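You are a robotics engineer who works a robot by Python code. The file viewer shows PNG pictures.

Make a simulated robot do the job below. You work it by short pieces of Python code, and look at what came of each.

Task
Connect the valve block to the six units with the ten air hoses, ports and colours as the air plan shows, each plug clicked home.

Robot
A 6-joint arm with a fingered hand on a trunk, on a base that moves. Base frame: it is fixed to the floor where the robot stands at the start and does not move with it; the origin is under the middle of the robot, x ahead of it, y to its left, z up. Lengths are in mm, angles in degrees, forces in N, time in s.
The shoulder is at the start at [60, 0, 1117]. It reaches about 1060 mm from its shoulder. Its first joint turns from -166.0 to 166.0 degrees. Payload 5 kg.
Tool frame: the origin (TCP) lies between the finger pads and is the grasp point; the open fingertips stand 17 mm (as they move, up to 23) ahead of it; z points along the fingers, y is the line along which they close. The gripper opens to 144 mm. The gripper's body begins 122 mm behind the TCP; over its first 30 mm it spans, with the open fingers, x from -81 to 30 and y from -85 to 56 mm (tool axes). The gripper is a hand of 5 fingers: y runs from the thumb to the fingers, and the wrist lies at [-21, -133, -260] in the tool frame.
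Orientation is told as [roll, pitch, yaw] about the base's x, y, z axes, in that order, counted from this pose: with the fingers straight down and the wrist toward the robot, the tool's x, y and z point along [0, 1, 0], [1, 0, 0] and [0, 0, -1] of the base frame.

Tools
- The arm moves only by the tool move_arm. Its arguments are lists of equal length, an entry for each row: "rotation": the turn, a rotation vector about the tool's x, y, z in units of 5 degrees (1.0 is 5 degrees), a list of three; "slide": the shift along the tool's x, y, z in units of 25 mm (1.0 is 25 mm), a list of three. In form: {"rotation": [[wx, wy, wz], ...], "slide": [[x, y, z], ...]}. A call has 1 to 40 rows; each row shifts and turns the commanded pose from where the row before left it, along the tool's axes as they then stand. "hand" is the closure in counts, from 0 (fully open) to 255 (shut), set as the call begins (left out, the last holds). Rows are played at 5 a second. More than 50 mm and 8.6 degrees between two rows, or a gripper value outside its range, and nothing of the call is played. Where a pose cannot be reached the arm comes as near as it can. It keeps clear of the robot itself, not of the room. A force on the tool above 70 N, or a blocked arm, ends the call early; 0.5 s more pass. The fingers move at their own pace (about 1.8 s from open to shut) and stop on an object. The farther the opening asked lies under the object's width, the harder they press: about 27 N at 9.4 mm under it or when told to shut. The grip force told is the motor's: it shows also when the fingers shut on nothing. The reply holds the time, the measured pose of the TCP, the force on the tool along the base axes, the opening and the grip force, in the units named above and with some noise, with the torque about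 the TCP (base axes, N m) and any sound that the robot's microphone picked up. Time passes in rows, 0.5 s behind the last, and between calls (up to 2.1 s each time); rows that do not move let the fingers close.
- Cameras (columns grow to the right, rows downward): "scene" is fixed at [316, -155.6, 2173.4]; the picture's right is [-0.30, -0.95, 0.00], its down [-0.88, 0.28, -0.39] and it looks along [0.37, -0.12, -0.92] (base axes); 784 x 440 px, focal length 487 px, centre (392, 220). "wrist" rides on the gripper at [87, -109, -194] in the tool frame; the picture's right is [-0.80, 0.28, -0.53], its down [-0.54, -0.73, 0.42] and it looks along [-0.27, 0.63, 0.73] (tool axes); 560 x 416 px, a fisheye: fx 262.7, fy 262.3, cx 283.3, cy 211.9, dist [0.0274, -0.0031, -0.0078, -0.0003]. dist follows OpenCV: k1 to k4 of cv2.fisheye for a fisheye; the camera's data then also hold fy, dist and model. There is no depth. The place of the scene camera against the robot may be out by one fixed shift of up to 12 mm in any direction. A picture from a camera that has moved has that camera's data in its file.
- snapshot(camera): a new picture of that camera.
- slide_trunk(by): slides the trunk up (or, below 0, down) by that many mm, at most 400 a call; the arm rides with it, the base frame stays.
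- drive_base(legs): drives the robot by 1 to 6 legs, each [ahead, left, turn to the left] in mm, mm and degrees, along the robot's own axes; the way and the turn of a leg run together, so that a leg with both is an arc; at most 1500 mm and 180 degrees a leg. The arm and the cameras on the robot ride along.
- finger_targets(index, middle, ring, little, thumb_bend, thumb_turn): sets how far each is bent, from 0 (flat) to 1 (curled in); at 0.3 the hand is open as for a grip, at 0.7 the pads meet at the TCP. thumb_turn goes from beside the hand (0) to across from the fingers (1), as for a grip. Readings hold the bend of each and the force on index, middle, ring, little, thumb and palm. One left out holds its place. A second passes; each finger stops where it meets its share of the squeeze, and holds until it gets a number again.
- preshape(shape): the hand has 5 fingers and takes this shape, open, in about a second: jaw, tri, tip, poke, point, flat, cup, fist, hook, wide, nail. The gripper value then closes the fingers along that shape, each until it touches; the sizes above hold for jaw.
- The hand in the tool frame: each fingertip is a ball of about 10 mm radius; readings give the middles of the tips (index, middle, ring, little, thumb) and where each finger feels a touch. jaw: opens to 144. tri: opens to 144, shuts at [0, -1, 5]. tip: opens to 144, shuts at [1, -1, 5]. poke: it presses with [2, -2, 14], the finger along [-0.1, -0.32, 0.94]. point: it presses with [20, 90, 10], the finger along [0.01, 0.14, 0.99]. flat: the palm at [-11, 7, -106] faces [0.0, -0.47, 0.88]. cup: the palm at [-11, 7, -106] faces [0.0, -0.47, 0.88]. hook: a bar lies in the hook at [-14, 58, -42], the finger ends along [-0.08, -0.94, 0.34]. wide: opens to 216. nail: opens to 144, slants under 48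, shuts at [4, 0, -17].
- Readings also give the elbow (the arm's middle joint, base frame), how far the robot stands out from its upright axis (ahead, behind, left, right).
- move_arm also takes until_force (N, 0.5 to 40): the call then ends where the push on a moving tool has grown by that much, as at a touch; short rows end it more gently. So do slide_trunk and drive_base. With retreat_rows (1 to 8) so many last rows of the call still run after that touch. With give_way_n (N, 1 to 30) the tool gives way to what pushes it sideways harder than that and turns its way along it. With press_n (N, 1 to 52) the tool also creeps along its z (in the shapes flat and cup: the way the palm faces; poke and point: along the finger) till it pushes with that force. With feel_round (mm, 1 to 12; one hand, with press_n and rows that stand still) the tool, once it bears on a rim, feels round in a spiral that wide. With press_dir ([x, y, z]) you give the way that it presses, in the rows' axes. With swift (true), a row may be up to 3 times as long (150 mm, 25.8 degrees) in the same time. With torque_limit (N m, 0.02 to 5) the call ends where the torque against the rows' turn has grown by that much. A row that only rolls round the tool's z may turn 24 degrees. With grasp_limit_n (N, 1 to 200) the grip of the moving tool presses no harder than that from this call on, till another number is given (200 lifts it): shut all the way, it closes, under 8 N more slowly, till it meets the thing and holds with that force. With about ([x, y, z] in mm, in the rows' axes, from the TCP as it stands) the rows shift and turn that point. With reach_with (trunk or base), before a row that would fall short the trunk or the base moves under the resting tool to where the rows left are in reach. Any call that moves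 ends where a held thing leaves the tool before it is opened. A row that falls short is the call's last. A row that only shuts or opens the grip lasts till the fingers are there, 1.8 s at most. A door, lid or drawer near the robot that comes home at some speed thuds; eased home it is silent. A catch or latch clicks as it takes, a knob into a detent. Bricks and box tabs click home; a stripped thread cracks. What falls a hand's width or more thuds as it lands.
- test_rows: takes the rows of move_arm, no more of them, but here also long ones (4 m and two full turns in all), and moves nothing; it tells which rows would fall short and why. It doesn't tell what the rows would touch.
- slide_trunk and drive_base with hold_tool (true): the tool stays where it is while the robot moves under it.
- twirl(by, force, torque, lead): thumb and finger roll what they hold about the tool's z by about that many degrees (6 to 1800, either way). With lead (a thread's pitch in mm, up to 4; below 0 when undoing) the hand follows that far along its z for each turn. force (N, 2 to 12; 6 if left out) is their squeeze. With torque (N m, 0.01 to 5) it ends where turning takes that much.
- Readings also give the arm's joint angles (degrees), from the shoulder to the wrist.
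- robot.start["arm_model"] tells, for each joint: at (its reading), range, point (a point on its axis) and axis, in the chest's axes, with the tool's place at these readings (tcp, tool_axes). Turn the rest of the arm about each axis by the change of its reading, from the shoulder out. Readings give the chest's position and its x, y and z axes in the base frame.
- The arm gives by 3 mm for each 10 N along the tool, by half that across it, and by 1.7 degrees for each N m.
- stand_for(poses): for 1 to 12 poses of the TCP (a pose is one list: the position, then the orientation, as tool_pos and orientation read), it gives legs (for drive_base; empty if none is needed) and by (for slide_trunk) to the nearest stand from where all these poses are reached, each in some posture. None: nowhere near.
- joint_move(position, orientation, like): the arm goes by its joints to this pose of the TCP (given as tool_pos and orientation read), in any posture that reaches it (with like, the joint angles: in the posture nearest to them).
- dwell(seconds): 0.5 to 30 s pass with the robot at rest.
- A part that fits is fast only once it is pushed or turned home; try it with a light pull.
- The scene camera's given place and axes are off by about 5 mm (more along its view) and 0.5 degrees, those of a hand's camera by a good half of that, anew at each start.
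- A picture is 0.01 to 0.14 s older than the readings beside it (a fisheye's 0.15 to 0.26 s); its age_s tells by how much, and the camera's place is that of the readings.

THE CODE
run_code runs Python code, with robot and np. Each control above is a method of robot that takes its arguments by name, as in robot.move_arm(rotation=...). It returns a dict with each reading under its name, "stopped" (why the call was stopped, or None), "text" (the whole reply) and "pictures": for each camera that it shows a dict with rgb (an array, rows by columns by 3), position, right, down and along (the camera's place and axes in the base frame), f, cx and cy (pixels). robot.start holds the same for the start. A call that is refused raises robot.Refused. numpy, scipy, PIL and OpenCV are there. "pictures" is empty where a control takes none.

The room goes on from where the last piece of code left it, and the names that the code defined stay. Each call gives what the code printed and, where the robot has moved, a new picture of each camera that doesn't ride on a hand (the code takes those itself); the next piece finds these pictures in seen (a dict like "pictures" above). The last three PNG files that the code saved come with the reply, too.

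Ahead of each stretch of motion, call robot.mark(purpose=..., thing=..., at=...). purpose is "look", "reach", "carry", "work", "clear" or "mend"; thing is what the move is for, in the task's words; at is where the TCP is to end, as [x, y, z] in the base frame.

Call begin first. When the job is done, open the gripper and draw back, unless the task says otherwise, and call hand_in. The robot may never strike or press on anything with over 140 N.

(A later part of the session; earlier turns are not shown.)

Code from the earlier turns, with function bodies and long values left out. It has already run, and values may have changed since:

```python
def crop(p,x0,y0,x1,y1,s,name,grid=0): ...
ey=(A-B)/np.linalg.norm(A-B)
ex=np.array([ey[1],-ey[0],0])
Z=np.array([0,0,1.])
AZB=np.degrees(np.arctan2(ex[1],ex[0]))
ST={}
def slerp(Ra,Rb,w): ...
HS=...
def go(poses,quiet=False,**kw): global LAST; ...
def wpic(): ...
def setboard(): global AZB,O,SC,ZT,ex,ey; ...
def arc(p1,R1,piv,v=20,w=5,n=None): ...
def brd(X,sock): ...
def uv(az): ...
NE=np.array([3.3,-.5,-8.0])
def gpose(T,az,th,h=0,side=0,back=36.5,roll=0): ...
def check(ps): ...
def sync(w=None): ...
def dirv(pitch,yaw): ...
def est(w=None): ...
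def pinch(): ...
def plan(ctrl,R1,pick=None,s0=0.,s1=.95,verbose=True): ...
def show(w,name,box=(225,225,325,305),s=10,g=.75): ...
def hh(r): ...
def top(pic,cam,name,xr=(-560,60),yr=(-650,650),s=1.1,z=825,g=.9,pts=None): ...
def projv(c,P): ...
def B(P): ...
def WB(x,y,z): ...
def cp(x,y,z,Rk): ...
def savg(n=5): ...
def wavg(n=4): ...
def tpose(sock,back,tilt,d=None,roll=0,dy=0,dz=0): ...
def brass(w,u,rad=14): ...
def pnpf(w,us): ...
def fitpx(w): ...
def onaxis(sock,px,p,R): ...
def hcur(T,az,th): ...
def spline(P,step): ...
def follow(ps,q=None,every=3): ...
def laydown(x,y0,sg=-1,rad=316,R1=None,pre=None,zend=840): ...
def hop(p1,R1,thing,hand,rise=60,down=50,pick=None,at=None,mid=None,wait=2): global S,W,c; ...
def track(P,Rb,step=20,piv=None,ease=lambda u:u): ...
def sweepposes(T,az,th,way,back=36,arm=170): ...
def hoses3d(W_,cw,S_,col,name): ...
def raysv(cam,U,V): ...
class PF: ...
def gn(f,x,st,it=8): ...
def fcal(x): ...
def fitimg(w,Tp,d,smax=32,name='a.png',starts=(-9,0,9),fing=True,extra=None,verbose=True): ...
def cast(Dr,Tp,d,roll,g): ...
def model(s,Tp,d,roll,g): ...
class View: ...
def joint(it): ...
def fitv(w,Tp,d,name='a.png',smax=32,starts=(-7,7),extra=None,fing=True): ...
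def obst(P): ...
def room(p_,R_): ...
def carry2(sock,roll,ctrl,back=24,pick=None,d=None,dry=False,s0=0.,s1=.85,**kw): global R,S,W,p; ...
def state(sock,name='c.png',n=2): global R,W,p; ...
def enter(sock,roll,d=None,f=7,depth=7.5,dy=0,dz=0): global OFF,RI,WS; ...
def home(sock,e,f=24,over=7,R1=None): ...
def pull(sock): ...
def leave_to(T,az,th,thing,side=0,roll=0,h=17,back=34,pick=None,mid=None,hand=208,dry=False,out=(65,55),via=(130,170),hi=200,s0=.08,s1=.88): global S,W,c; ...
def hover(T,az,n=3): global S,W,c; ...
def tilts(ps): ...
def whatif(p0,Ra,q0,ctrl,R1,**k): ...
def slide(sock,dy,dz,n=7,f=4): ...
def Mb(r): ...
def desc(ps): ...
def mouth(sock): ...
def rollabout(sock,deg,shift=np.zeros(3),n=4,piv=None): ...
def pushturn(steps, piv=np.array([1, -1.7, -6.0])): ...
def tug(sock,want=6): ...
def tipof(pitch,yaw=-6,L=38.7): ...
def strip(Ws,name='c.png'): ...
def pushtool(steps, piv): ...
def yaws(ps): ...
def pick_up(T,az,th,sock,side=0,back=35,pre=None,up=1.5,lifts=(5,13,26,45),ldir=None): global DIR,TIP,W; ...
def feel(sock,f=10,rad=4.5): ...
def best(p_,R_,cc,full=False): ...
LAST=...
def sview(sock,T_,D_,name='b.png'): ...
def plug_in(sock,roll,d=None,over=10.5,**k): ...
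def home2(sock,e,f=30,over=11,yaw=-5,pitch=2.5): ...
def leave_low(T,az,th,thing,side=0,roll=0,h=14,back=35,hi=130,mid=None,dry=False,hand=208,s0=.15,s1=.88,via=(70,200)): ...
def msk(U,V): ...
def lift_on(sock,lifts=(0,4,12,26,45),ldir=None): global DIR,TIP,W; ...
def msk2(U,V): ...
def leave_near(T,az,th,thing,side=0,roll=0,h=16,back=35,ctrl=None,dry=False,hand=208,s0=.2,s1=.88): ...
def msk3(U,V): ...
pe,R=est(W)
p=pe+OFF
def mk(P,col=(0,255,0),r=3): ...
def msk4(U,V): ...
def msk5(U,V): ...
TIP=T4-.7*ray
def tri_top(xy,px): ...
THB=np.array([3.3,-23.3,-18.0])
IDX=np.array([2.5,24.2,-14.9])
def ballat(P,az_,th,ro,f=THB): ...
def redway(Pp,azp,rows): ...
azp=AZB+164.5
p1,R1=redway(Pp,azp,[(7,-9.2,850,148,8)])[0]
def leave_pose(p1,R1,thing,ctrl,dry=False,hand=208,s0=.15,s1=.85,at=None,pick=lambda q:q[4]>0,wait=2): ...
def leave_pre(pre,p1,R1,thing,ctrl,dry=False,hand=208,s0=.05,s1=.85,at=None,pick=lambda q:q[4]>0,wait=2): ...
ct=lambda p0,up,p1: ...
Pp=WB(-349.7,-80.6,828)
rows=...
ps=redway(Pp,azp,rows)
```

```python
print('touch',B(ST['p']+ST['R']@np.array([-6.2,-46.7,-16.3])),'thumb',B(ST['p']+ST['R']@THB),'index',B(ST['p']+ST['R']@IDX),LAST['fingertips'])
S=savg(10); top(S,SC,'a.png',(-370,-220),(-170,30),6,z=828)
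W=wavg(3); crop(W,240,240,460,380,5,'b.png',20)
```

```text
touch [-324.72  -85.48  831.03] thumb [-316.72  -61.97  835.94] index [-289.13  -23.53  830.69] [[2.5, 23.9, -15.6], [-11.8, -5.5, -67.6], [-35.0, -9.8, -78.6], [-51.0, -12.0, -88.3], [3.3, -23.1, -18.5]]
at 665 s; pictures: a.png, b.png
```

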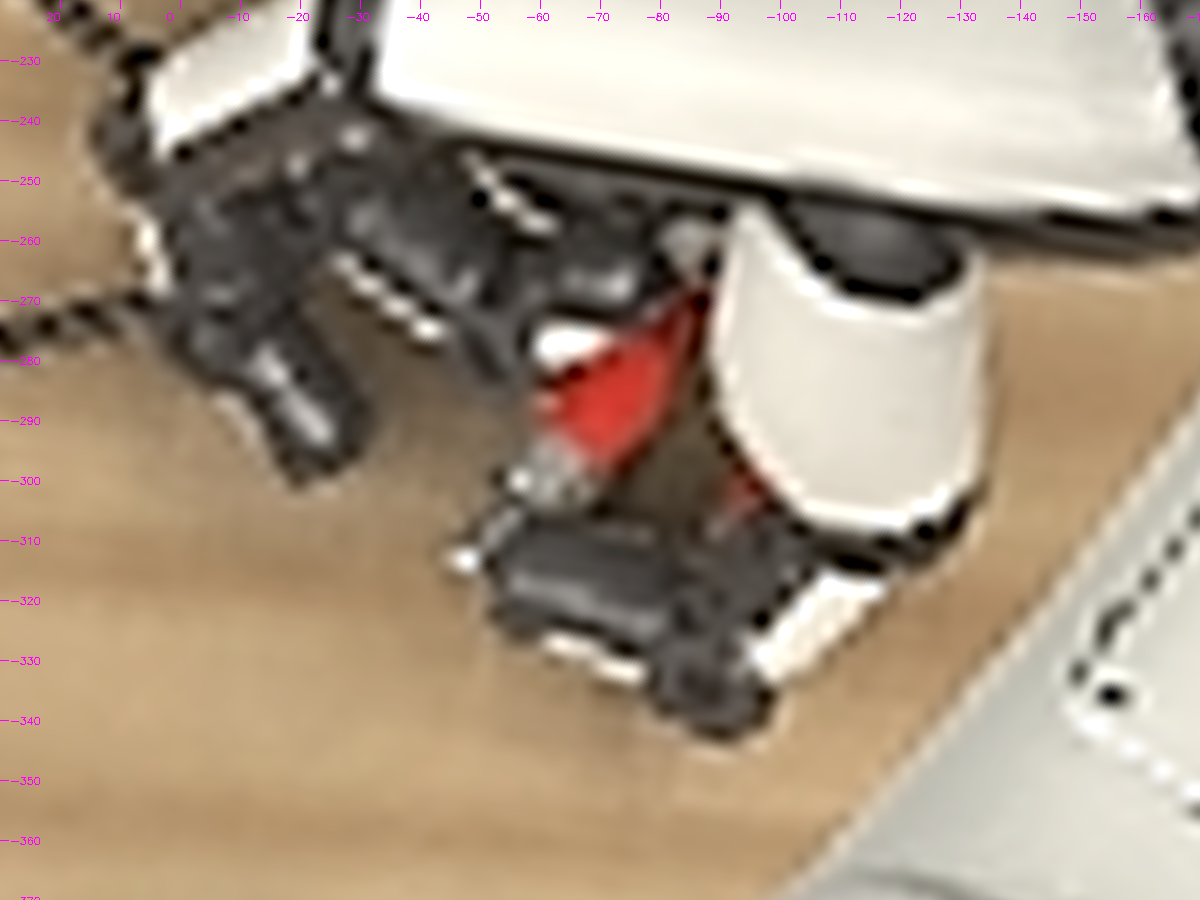

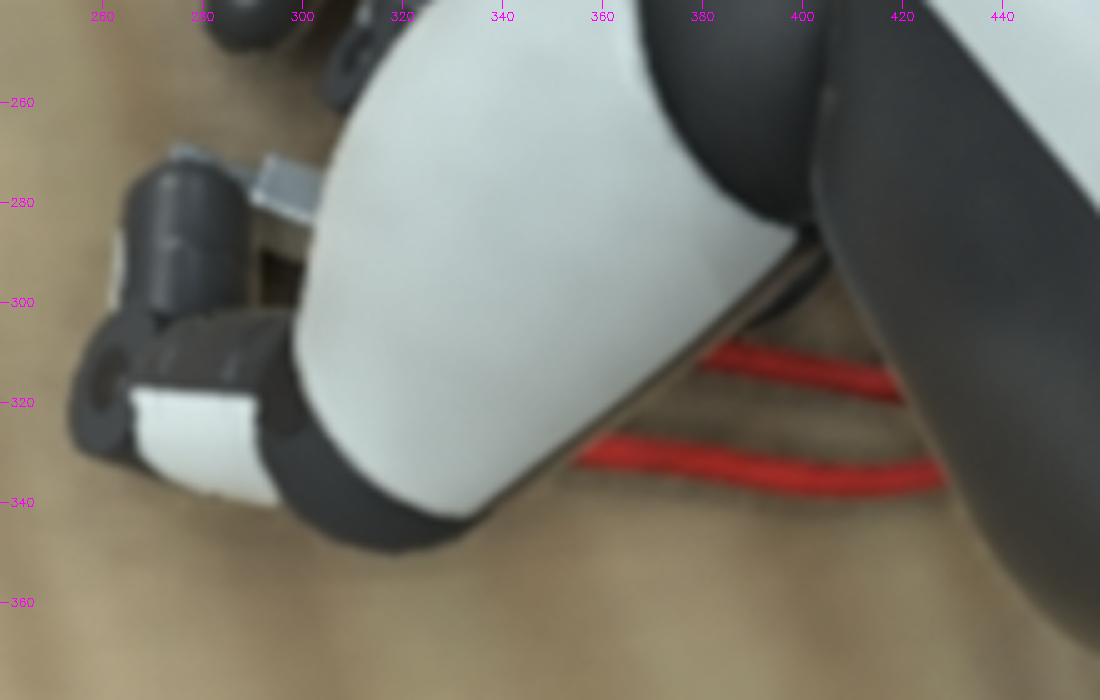

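```python
Pp=WB(-314.6,-49,828); azp=AZB+138
q0=ST['p']+ST['R']@THB; print((Pp-q0)@uv(azp),(q0-Pp)@uv(azp-90))
rows=[(7,-15,837.6,143,2.5),(9,-17.5,837.6,142,2.5),(17,-18,837.6,141,2.5),(26,-18,837.6,140,2.5),(33,-18,837.6,139,2.5)]
ps=redway(Pp,azp,rows)
pg,Rg=gpose(Pp,azp,28,1.5,5.5,35,2.5); print('nominal thumb',(Pp-(pg+Rg@THB))@uv(azp),(pg+Rg@THB-Pp)@uv(azp-90),(pg+Rg@THB)[2])
r=go(ps,until_force=5)
hover(Pp,azp,n=2); print(LAST.get('touch'))
S=savg(6); top(S,SC,'c.png',(-370,-220),(-170,30),6,z=828)
```

```text
7.1059869754751945 -11.060603769071246
nominal thumb 39.69471562785899 -16.8931631213043 836.8494832766843
t 667.0 stop None p [613.9, -338.0, 818.9] F [-1.6, 2.3, 3.0] w 27.4 0.2 q [47, 50, 63, -1, 112, -121] tr 977.2 {'touch': [None, None, None, None, [-4.6, -41.4, -14.9]], "joints allow a turn about the tool's z of": [190.0, -30.0]}
   meas-cmd [-0.04  1.6  -0.26] [-0.05  0.22 -0.11]
[None, None, None, None, [-4.6, -41.4, -14.9]]
at 667 s; pictures: scene, a.png, b.png, c.png
```

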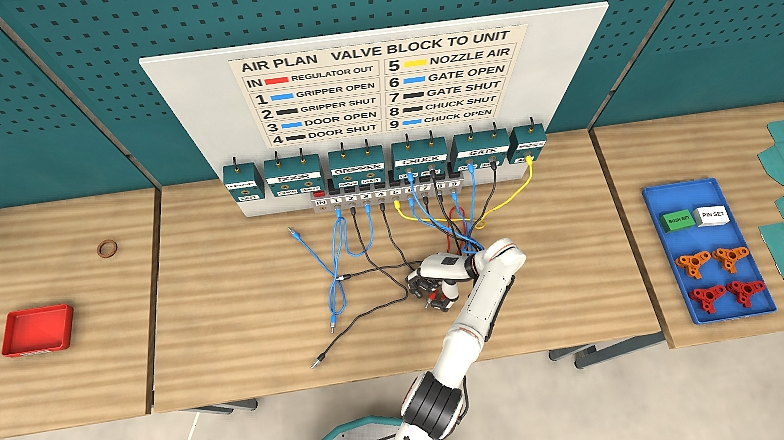

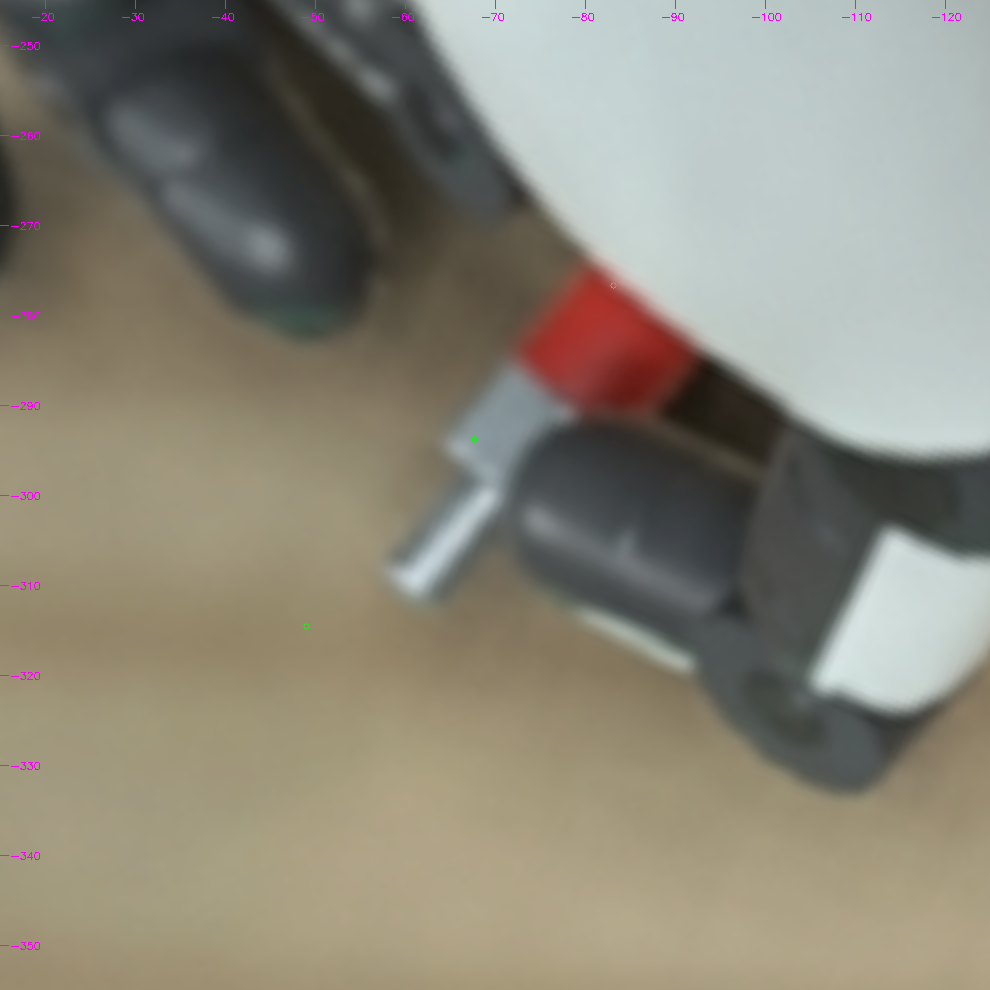

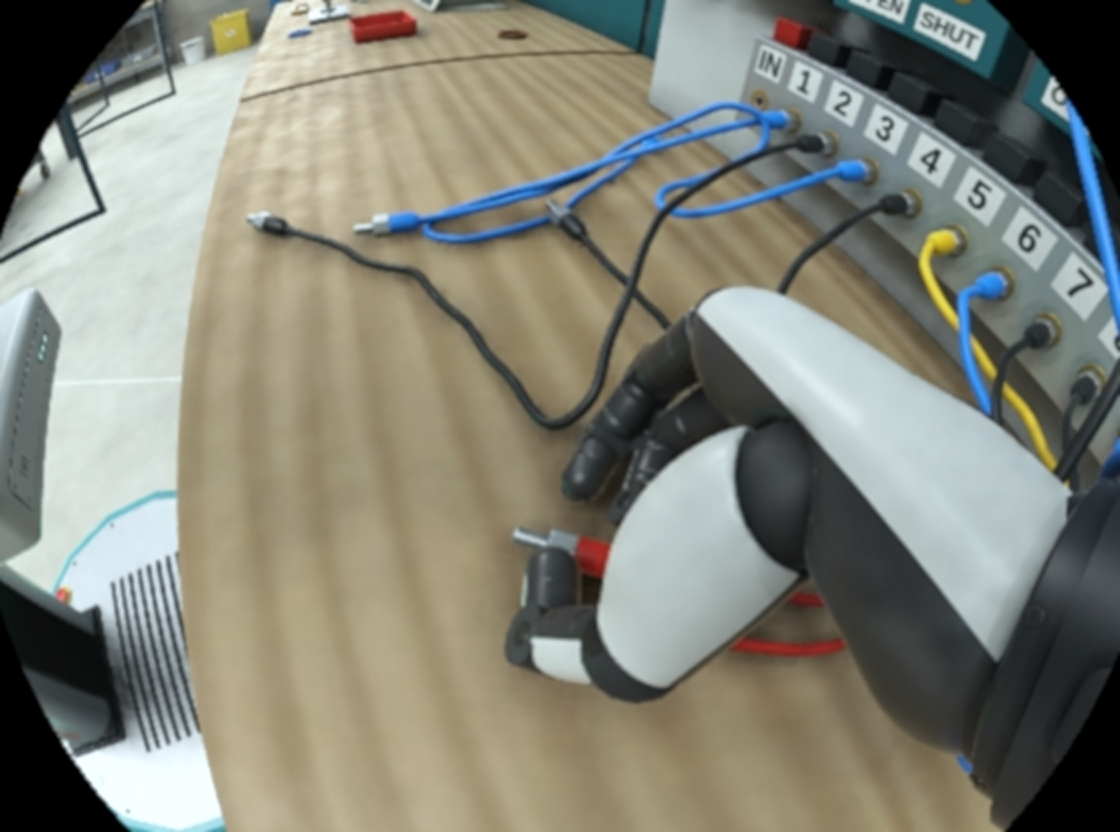

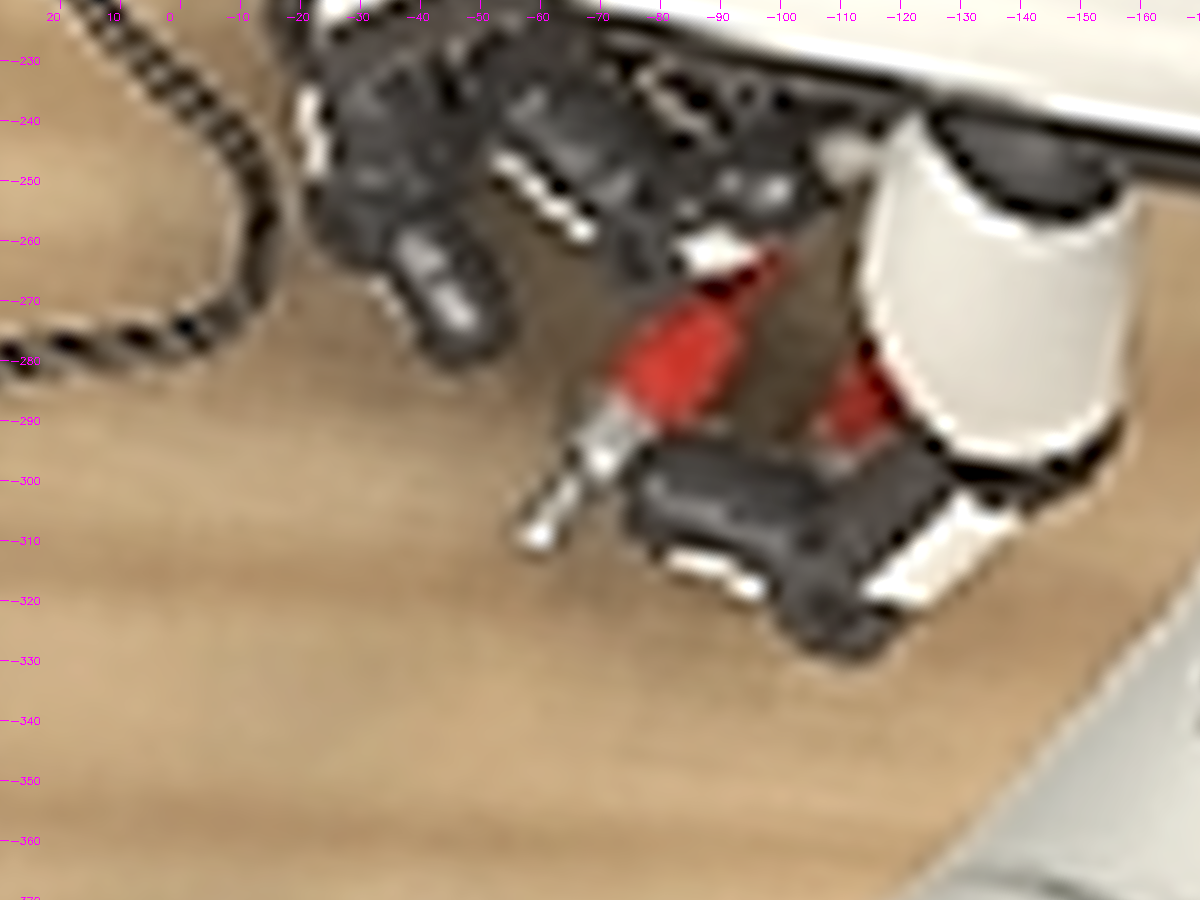

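```python
Pp=WB(-311,-60.3,828); azp=AZB+137
q0=ST['p']+ST['R']@THB; print((Pp-q0)@uv(azp),(q0-Pp)@uv(azp-90),q0[2])
rows=[(22,-19.5,838.2,139,3),(28,-21,838.2,139,3),(35,-21,838.2,138,3),(42,-21,838.2,138,3)]
ps=redway(Pp,azp,rows)
r=go(ps,until_force=6)
hover(Pp,azp,n=2); print(LAST.get('touch'))
S=savg(6); top(S,SC,'c.png',(-370,-220),(-190,10),6,z=828)
```

```text
22.50709309488964 -11.138888722537681 837.3837902922426
t 668.7 stop None p [618.3, -359.6, 820.2] F [-1.1, 2.5, 0.9] w 26.8 0.0 q [48, 54, 57, -3, 115, -121] tr 977.2 {'touch': [None, None, None, None, [-6.3, -38.9, -15.4]], "joints allow a turn about the tool's z of": [180.0, -20.0]}
   meas-cmd [-0.31  1.08  0.64] [ 0.19 -0.23  0.1 ]
[None, None, None, None, [-6.3, -38.9, -15.4]]
at 669 s; pictures: scene, a.png, b.png, c.png
```

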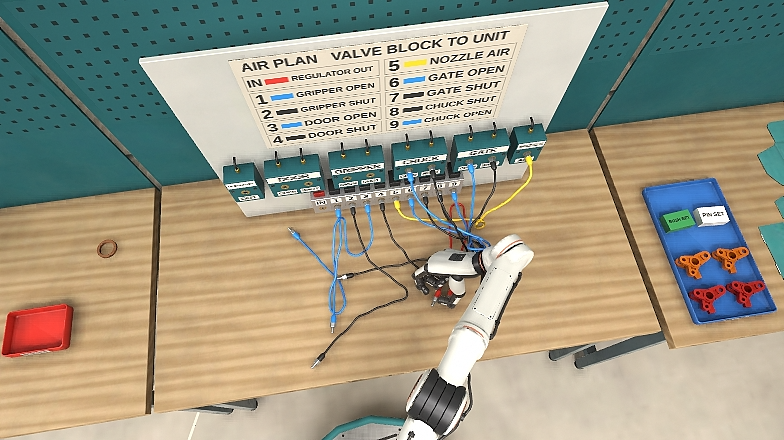

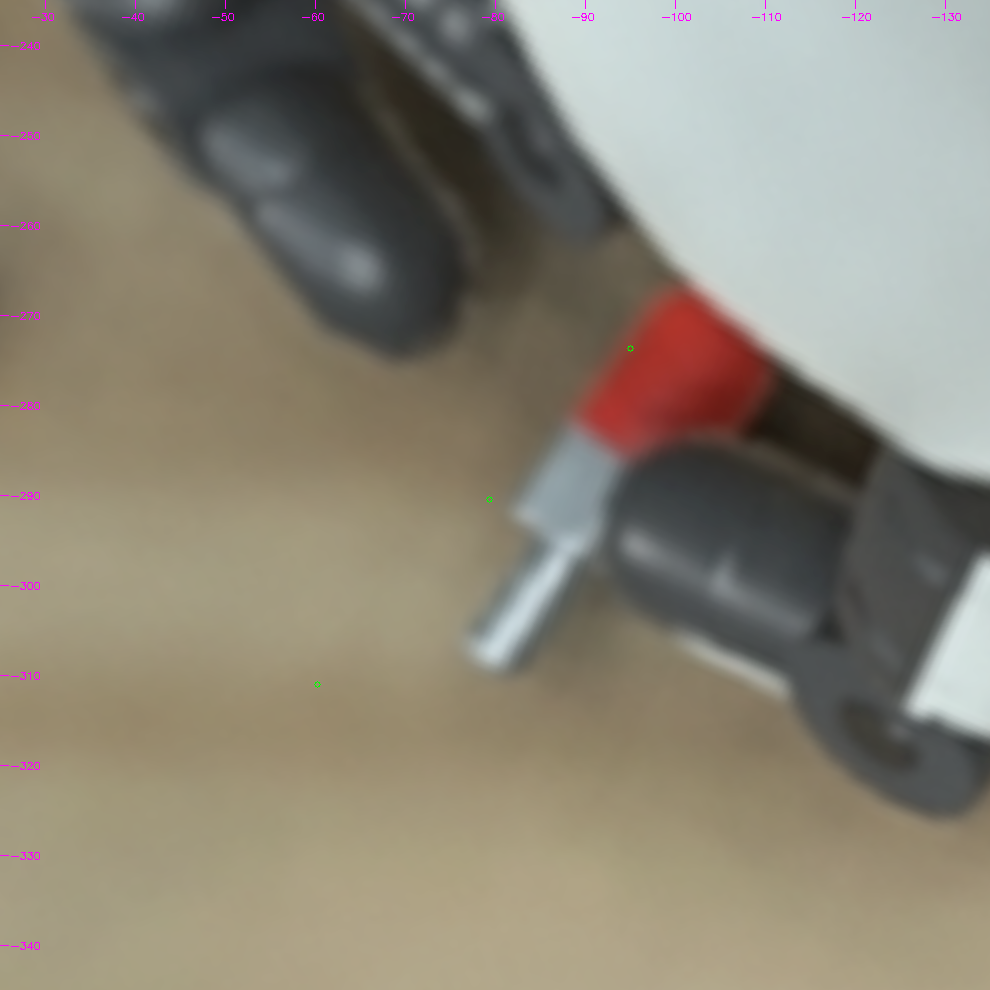

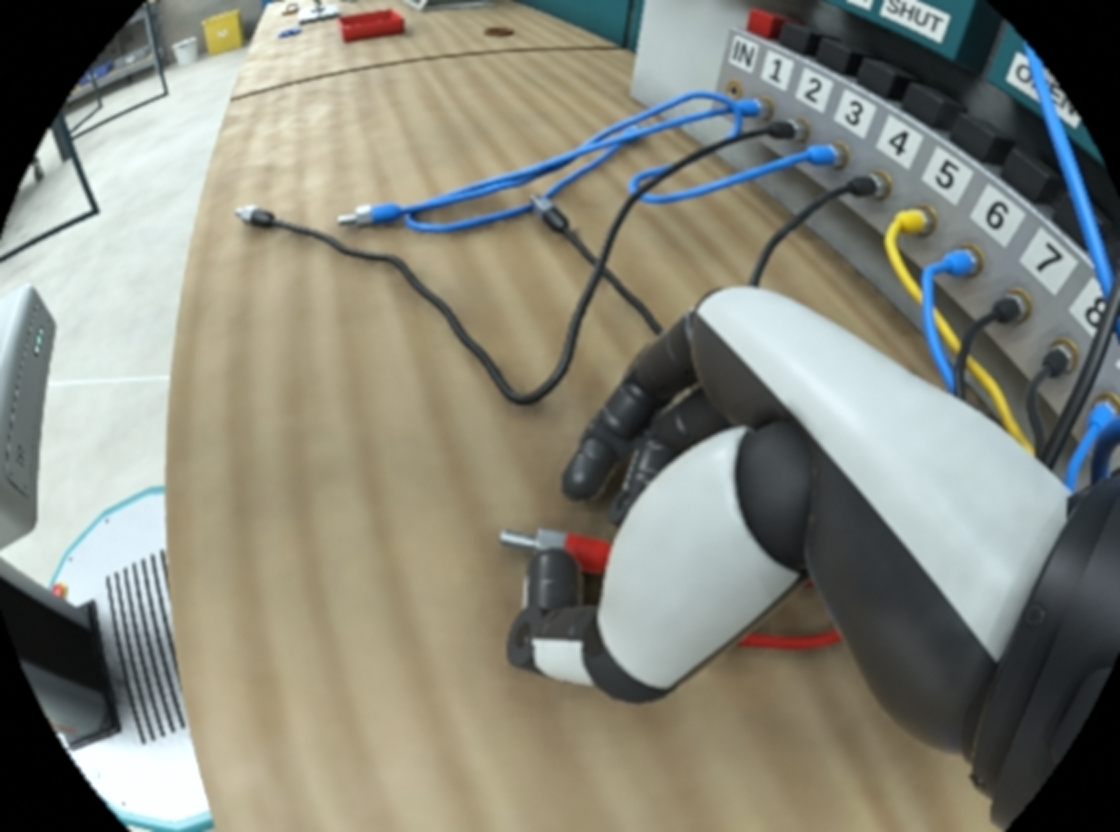

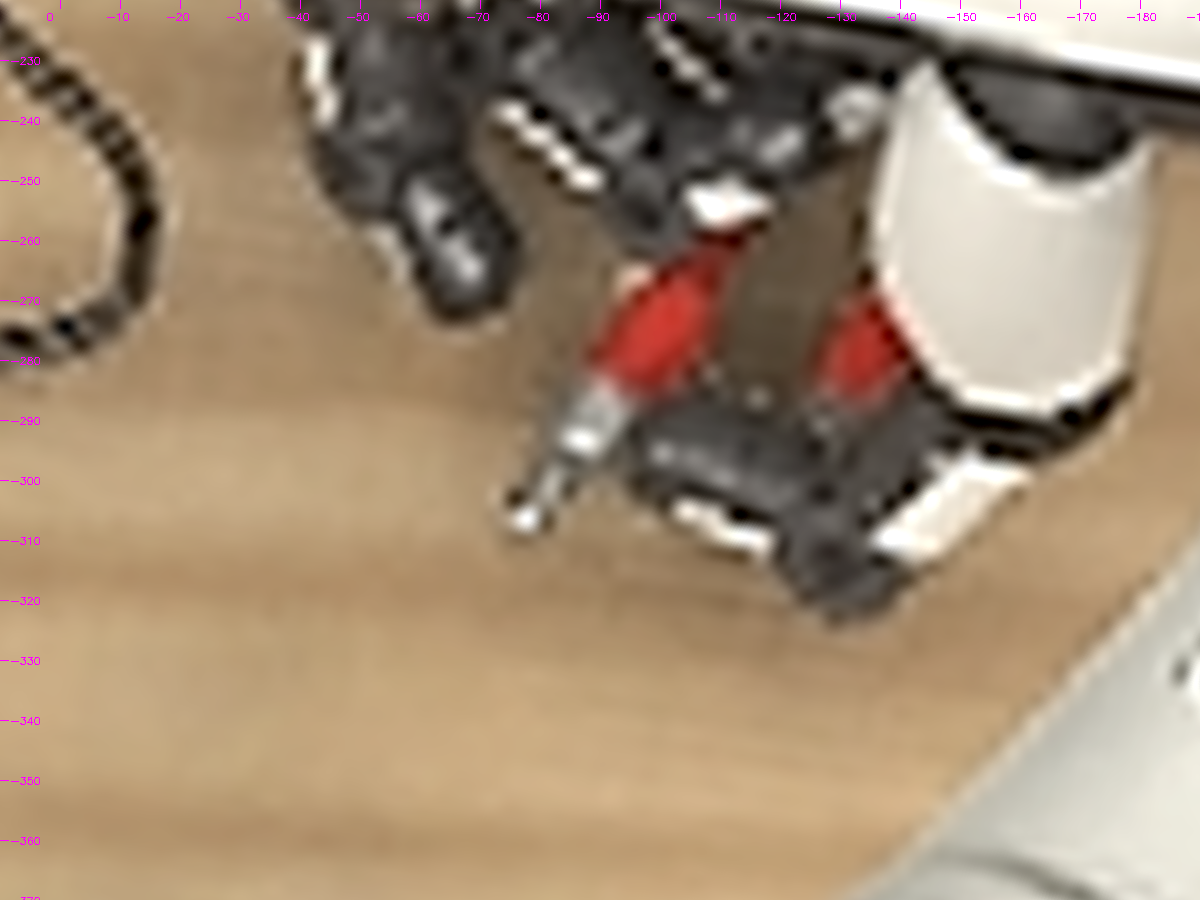

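```python
robot.mark(purpose='mend',thing='red hose plug',at=WB(-335,-25,822).round().tolist())
p0=ST['p'].copy(); R_=ST['R']; n_=uv(AZB+138-90)
r=go([(p0-n_*1.5,R_),(p0-n_*3,R_),(p0-n_*3,R_)],hand=255,grasp_limit_n=10,quiet=True)
print(r['grip_width'],r['gripper_force'],np.array(r['fingertips'])[[0,4]].tolist(),r.get('touch'),r['force'])
W=wpic(); show(W,'b.png'); sync(W)
```

```text
4.1 7.5 [[4.7, 11.6, -13.5], [3.3, -17.7, -16.0]] [[3.3, 4.4, -9.8], None, None, None, [2.2, -13.9, -7.8]] [-0.1, -0.5, 1.5]
at 670 s; pictures: scene, b.png
```

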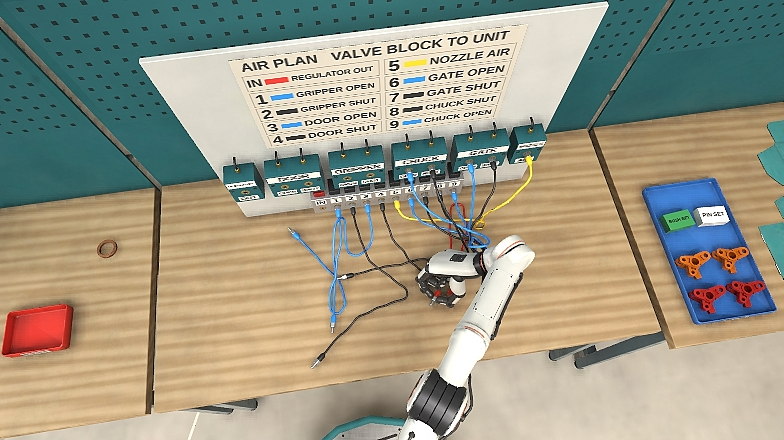

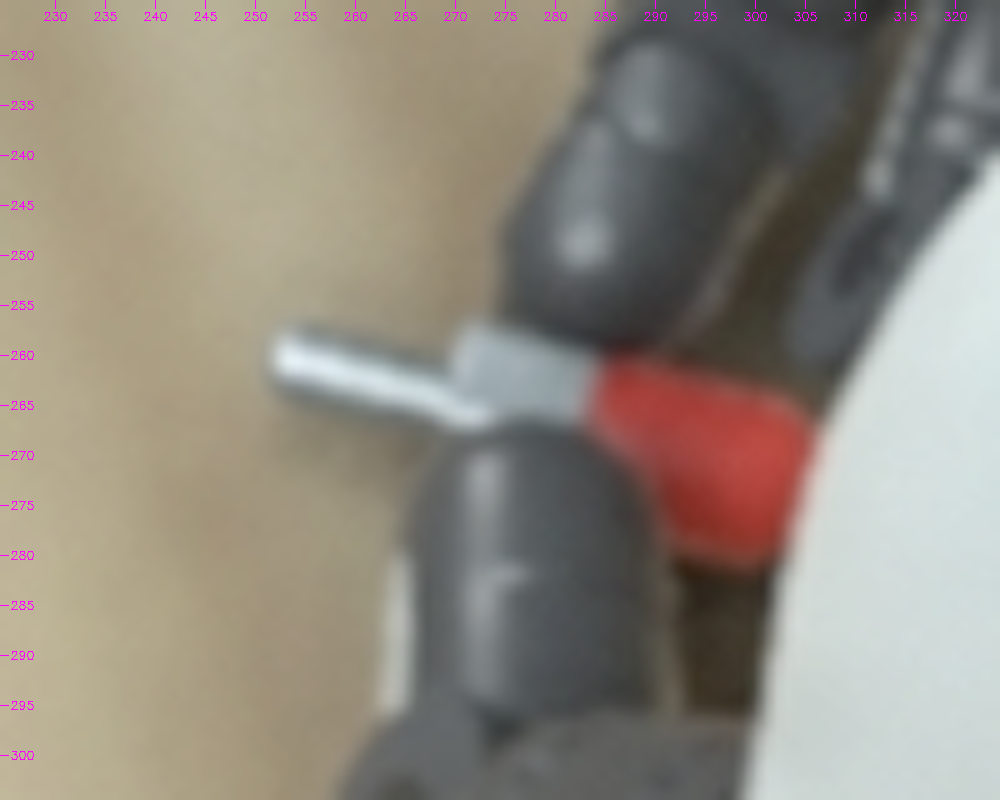

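```python
G0=ST['p']+ST['R']@NE; print(B(G0))
Tn=WB(-352,-5,828); azn=AZB+135
pa,Ra=gpose(Tn,azn,28,h=2.8,back=0)
p0=ST['p'].copy(); R_=ST['R'].copy()
ps=[(p0+Z*5+(pa-p0)*.02,R_)]+[(p0+(pa-p0)*k+Z*hh,slerp(R_,Ra,k)) for k,hh in ((.12,11),(.3,13),(.52,12),(.74,10),(.9,6),(.98,2.5),(1,0))]
r=go(ps); print(np.array(r['fingertips'])[[0,4]].tolist(),r['finger forces'])
r=go([(ST['p'],ST['R'])]*2+[(ST['p']+Z*1.5,ST['R'])],hand=208,grasp_limit_n=200,quiet=True)
hover(Tn+uv(azn)*22,azn,n=2)
```

```text
[-284.51  -86.62  828.87]
t 672.1 stop None p [561.4, -270.2, 820.6] F [-0.2, 0.2, 1.8] w 4.5 5.3 q [48, 35, 90, 9, 98, -121] tr 977.3 {'touch': [[3.3, 5.1, -9.6], None, None, None, [3.7, -10.8, -6.8]], "joints allow a turn about the tool's z of": [200.0, -40.0]}
   meas-cmd [-1.44  1.21  0.89] [0.04 0.28 0.5 ]
[[5.5, 11.4, -14.4], [2.8, -18.2, -16.2]] [7.4, 0.0, 0.0, 0.0, 6.5, 0.1]
at 674 s; pictures: scene, a.png, b.png, c.png
```

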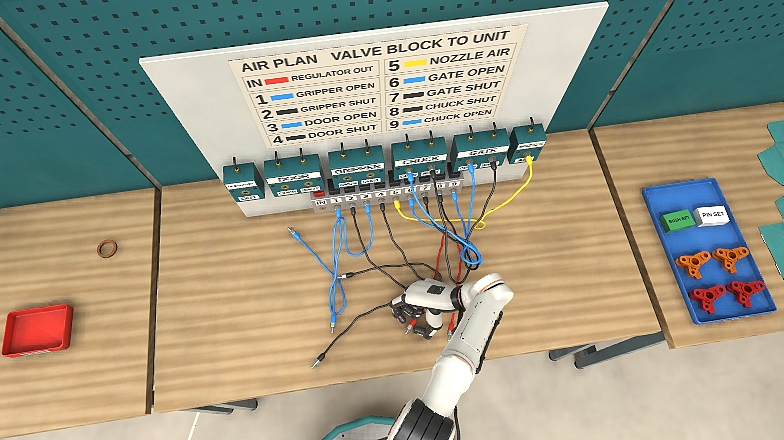

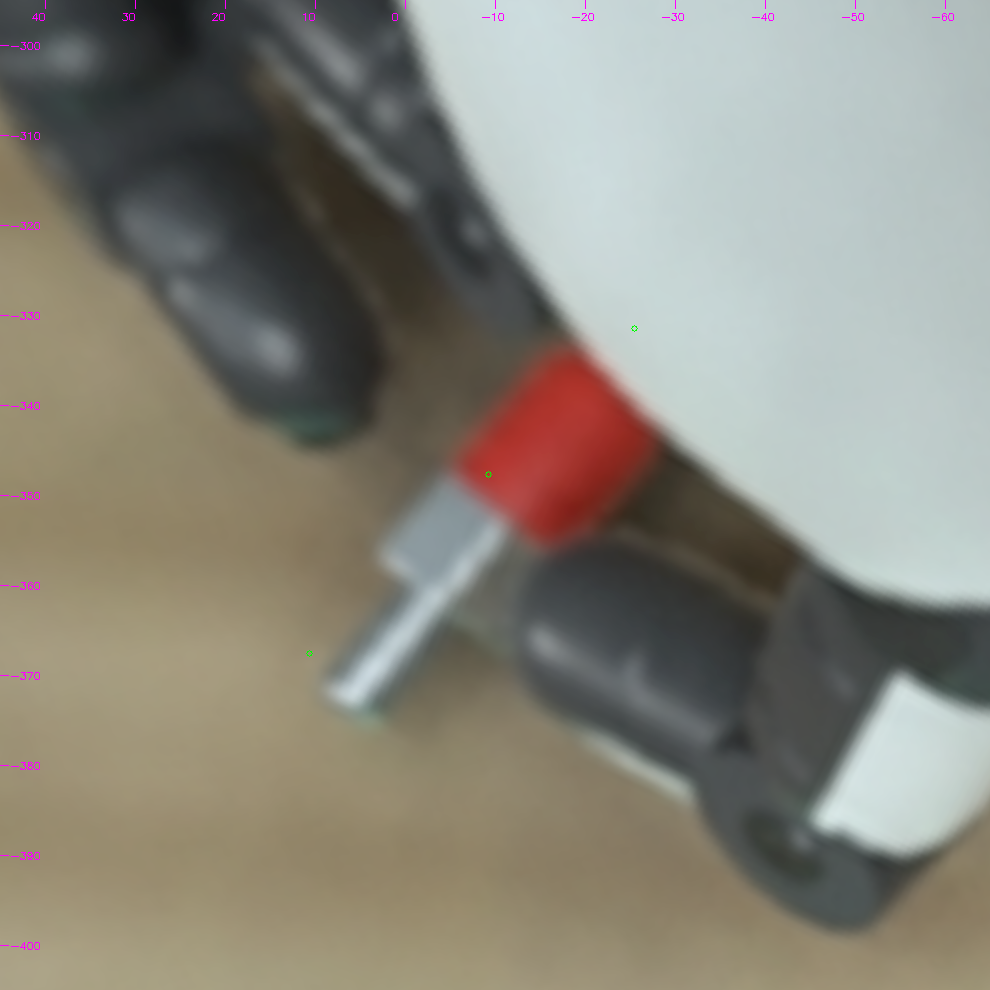

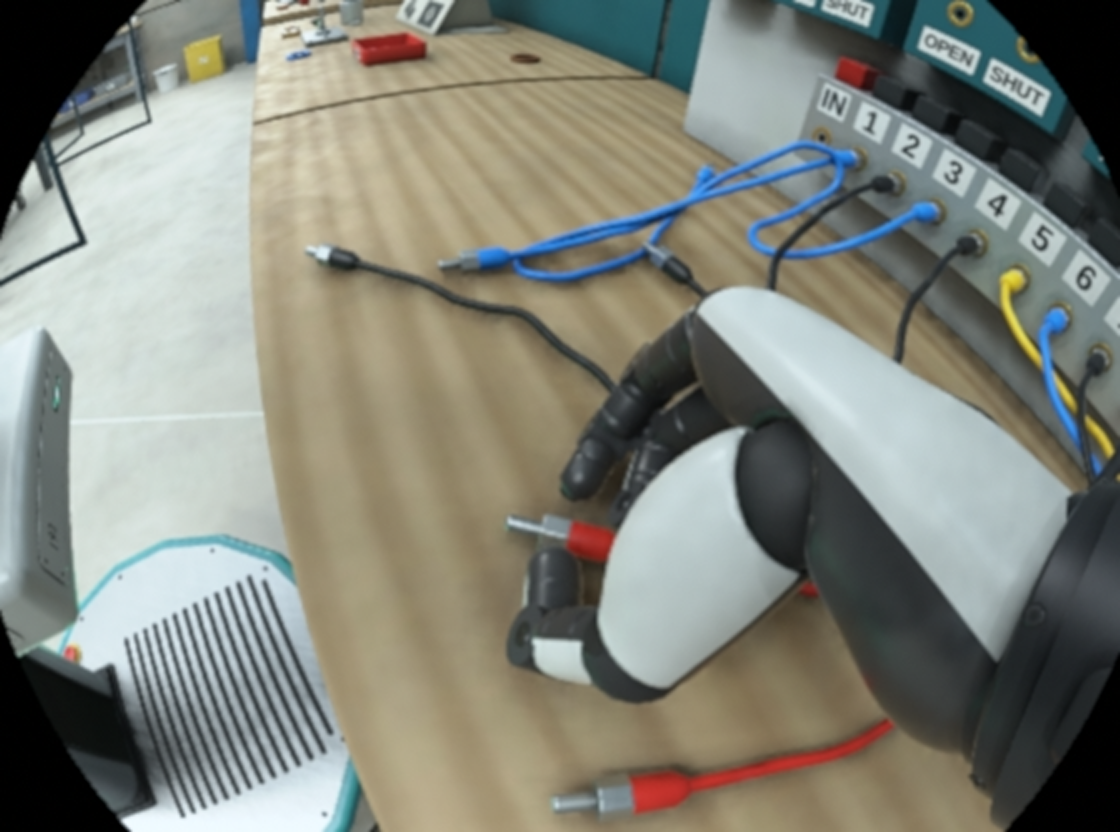

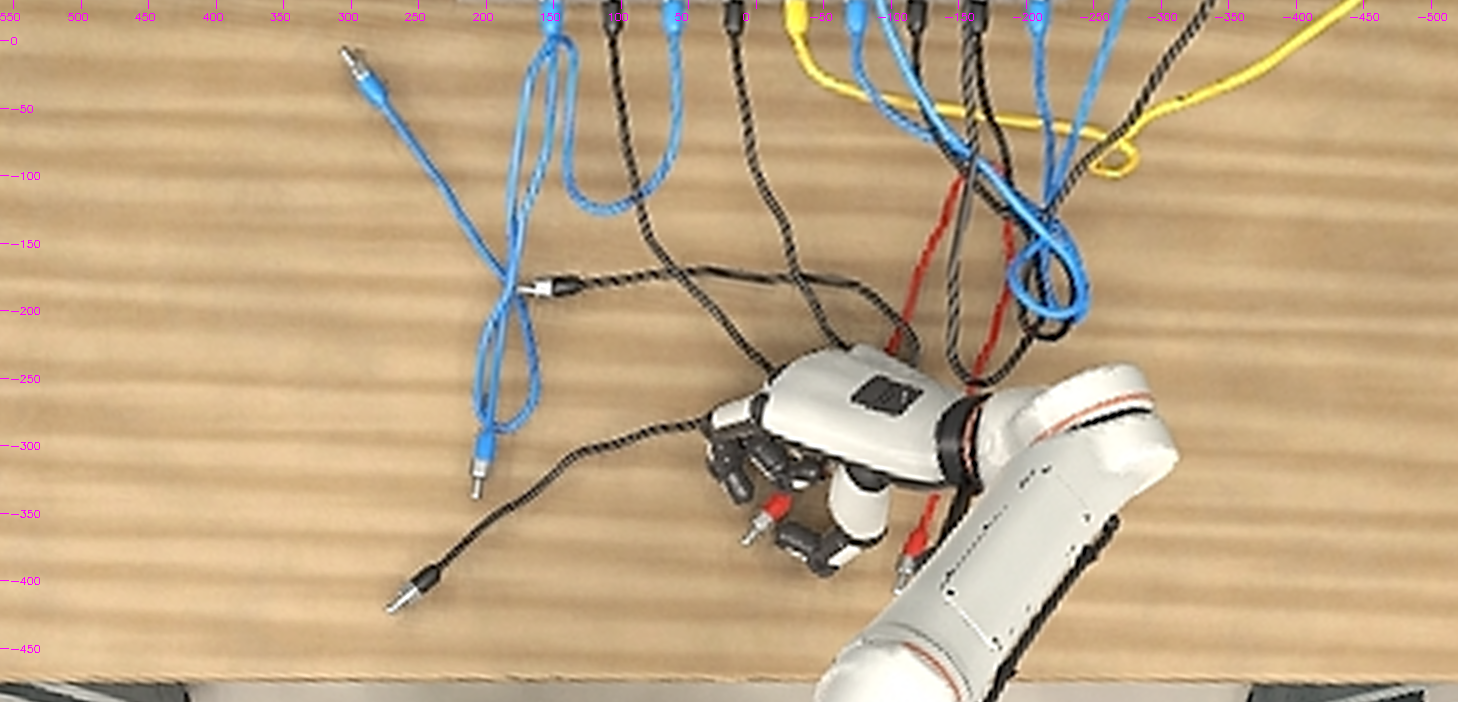

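```python
T=WB(-373.8,6.3,828); az=AZB+141
pa,Ra=gpose(T,az,28,4.5,0,35.5)
pre=arc(pa,Ra,NE,v=7,w=4)
robot.mark(purpose='reach',thing='red hose plug',at=gpose(T,az,28,back=35)[0].round().tolist())
ok=pick_up(T,az,28,'LIN',side=0,back=35.5,pre=pre); print(ok)
```

```text
touch h -1.0 [-0.1, 1.0, 0.1] [[-2.2, 17.3, -7.0], None, None, None, None] True
shut 10.2 18.9 [[4.7, 14.6, -14.4], [3.6, -17.2, -16.9]] [[2.5, 6.8, -11.7], None, None, None, [1.1, -8.6, -13.2]]
t 679.3 stop None p [568.7, -282.7, 861.6] F [-1.2, 0.7, -0.1] w 7.3 27.1 q [47, 36, 82, 2, 109, -125] tr 977.2 {'touch': [[4.3, 6.4, -9.7], None, None, None, [5.9, -8.8, -10.2]], "joints allow a turn about the tool's z of": [200.0, -30.0]}
   meas-cmd [ 1.39  0.11 -0.66] [-0.09 -0.01  0.03]
[[5.6, 11.9, -15.6], [3.0, -15.5, -17.5]] [22.5, 0.0, 0.1, 0.0, 21.4, 0.0]
  rms 4.62 tip [38.1 -1.8  2.2] pitch 17.8 yaw -0.5 pinch at 37.9
  rms 4.62 tip [37.8 -1.4  2.6] pitch 19.5 yaw 1.1 pinch at 38.0
  rms 4.62 tip [38.2 -1.7  2.3] pitch 17.2 yaw -0.5 pinch at 37.9
[38.01 -1.62  2.39] [0.95 0.   0.31]
True
at 679 s; pictures: scene, b.png, c.png, a.png
```

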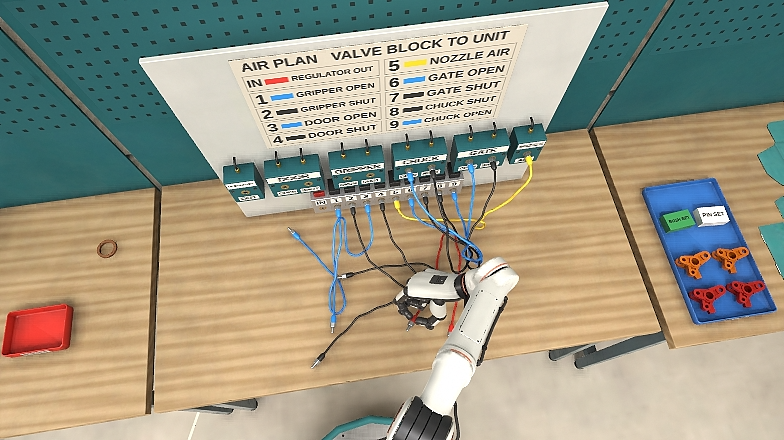

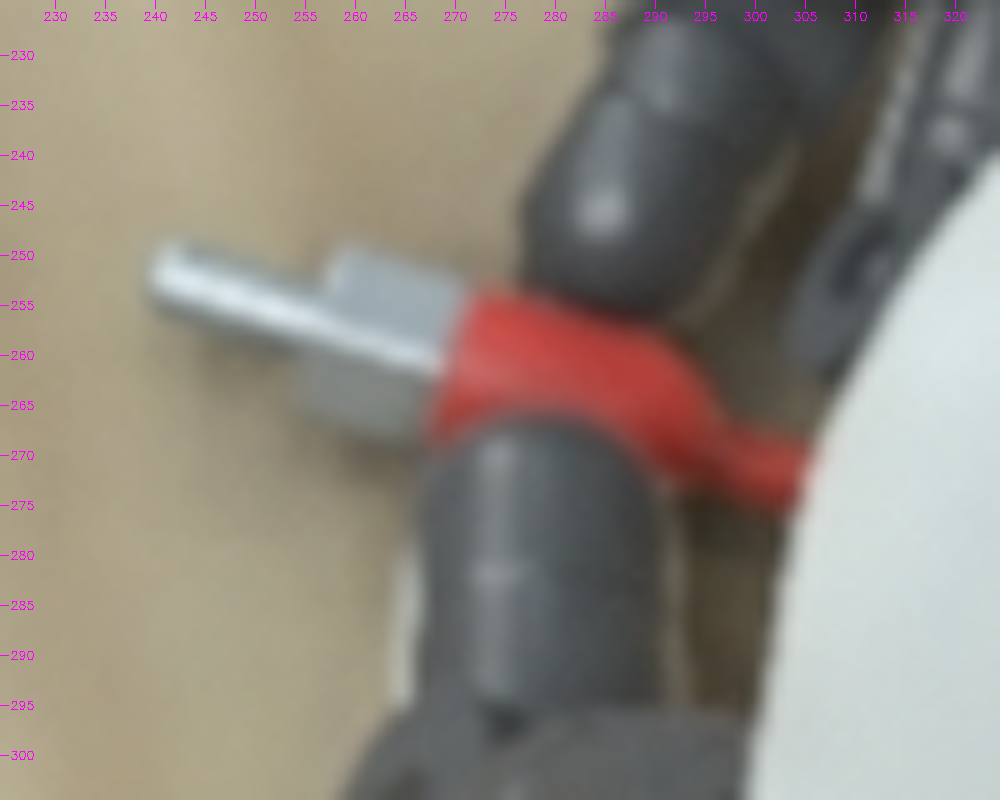

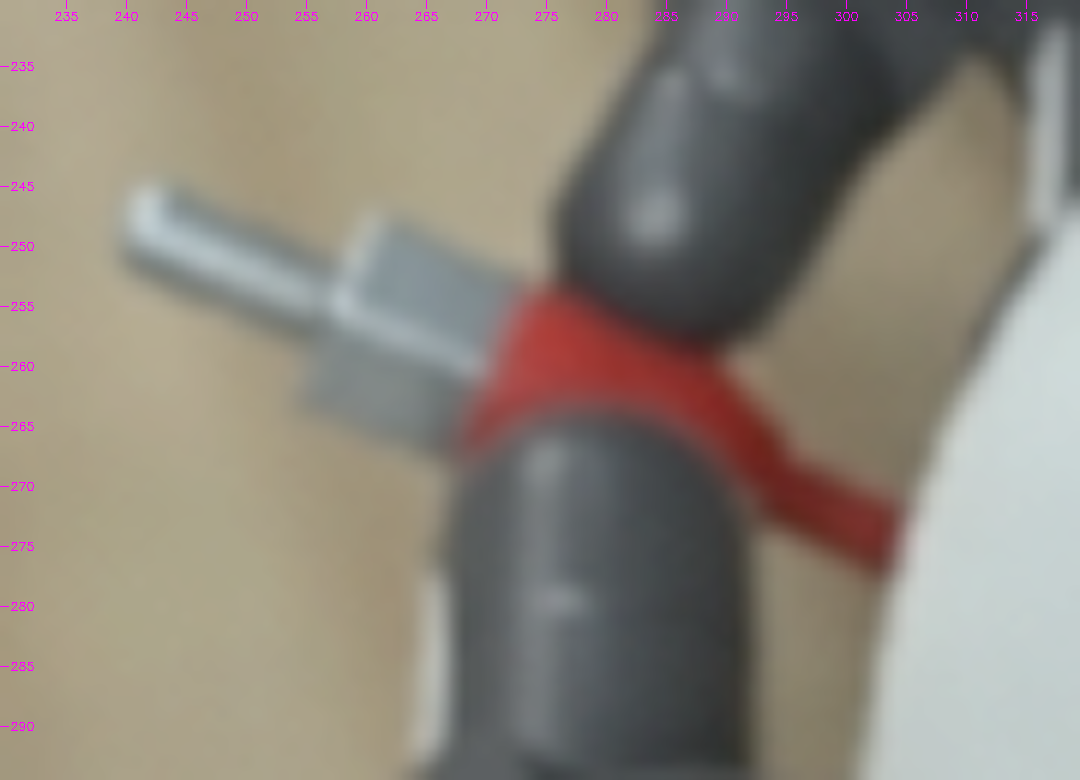

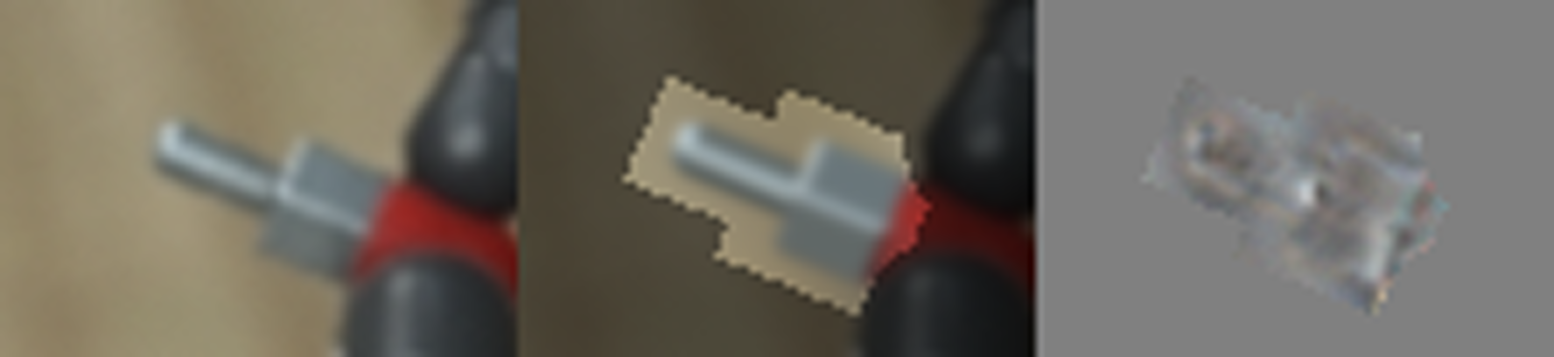

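```python
d=dirv(16.5,0)
ct=lambda p0,p1:[p0+Z*80+ey*30,WB(-340,200,970),p1-ex*130+Z*35+ey*25,p1-ex*50+Z*5+ey*4]
carry2('LIN',-45,ct,pick=lambda q:q[4]>0,d=d,hand=255)
print(brd(p+R@TIP,'LIN'), p-est(W)[0])
S=savg(6); top(S,SC,'a.png',(-480,30),(-330,420),1.7)
```

```text
end [ -14.   56.   61. -119.  117.   91.] rows 31 clear (37, 198, 0) margin 45 turn 206 of 148 max tilt 53
  home [ -13.   67.   42. -120.  117.   82.] True [[-345, -11, 870], [-344, 13, 897], [-338, 43, 916], [-329, 70, 928], [-318, 94, 935], [-305, 115, 940], [-290, 133, 943], [-274, 148, 944], [-256, 161, 944], [-236, 171, 943], [-215, 179, 940], [-192, 185, 936], [-167, 189, 931], [-139, 190, 925], [-101, 187, 917], [-61, 183, 910]]
  test: every row is in reach
t 686.7 stop None p [878.2, -130.0, 907.2] F [-0.1, 0.4, -0.4] w 6.0 12.1 q [-14, 56, 61, -118, 116, 91] tr 977.0 {'touch': [[3.1, 4.9, -11.5], None, None, None, [2.3, -9.0, -9.8]], "joints allow a turn about the tool's z of": [30.0, -110.0]}
   meas-cmd [-0.38  0.41 -2.45] [0.17 0.48 0.4 ]
[[5.2, 11.9, -13.5], [3.8, -15.6, -17.7]] [10.1, 0.0, 0.0, 0.1, 10.5, 0.0]
pnp 5 [ 0.55  1.61  1.27  0.23  0.08 -0.07] rms 0.07
[-24.12   1.84  -1.16] [0.55 1.61 1.27]
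at 687 s; pictures: scene, b.png, c.png, a.png
```

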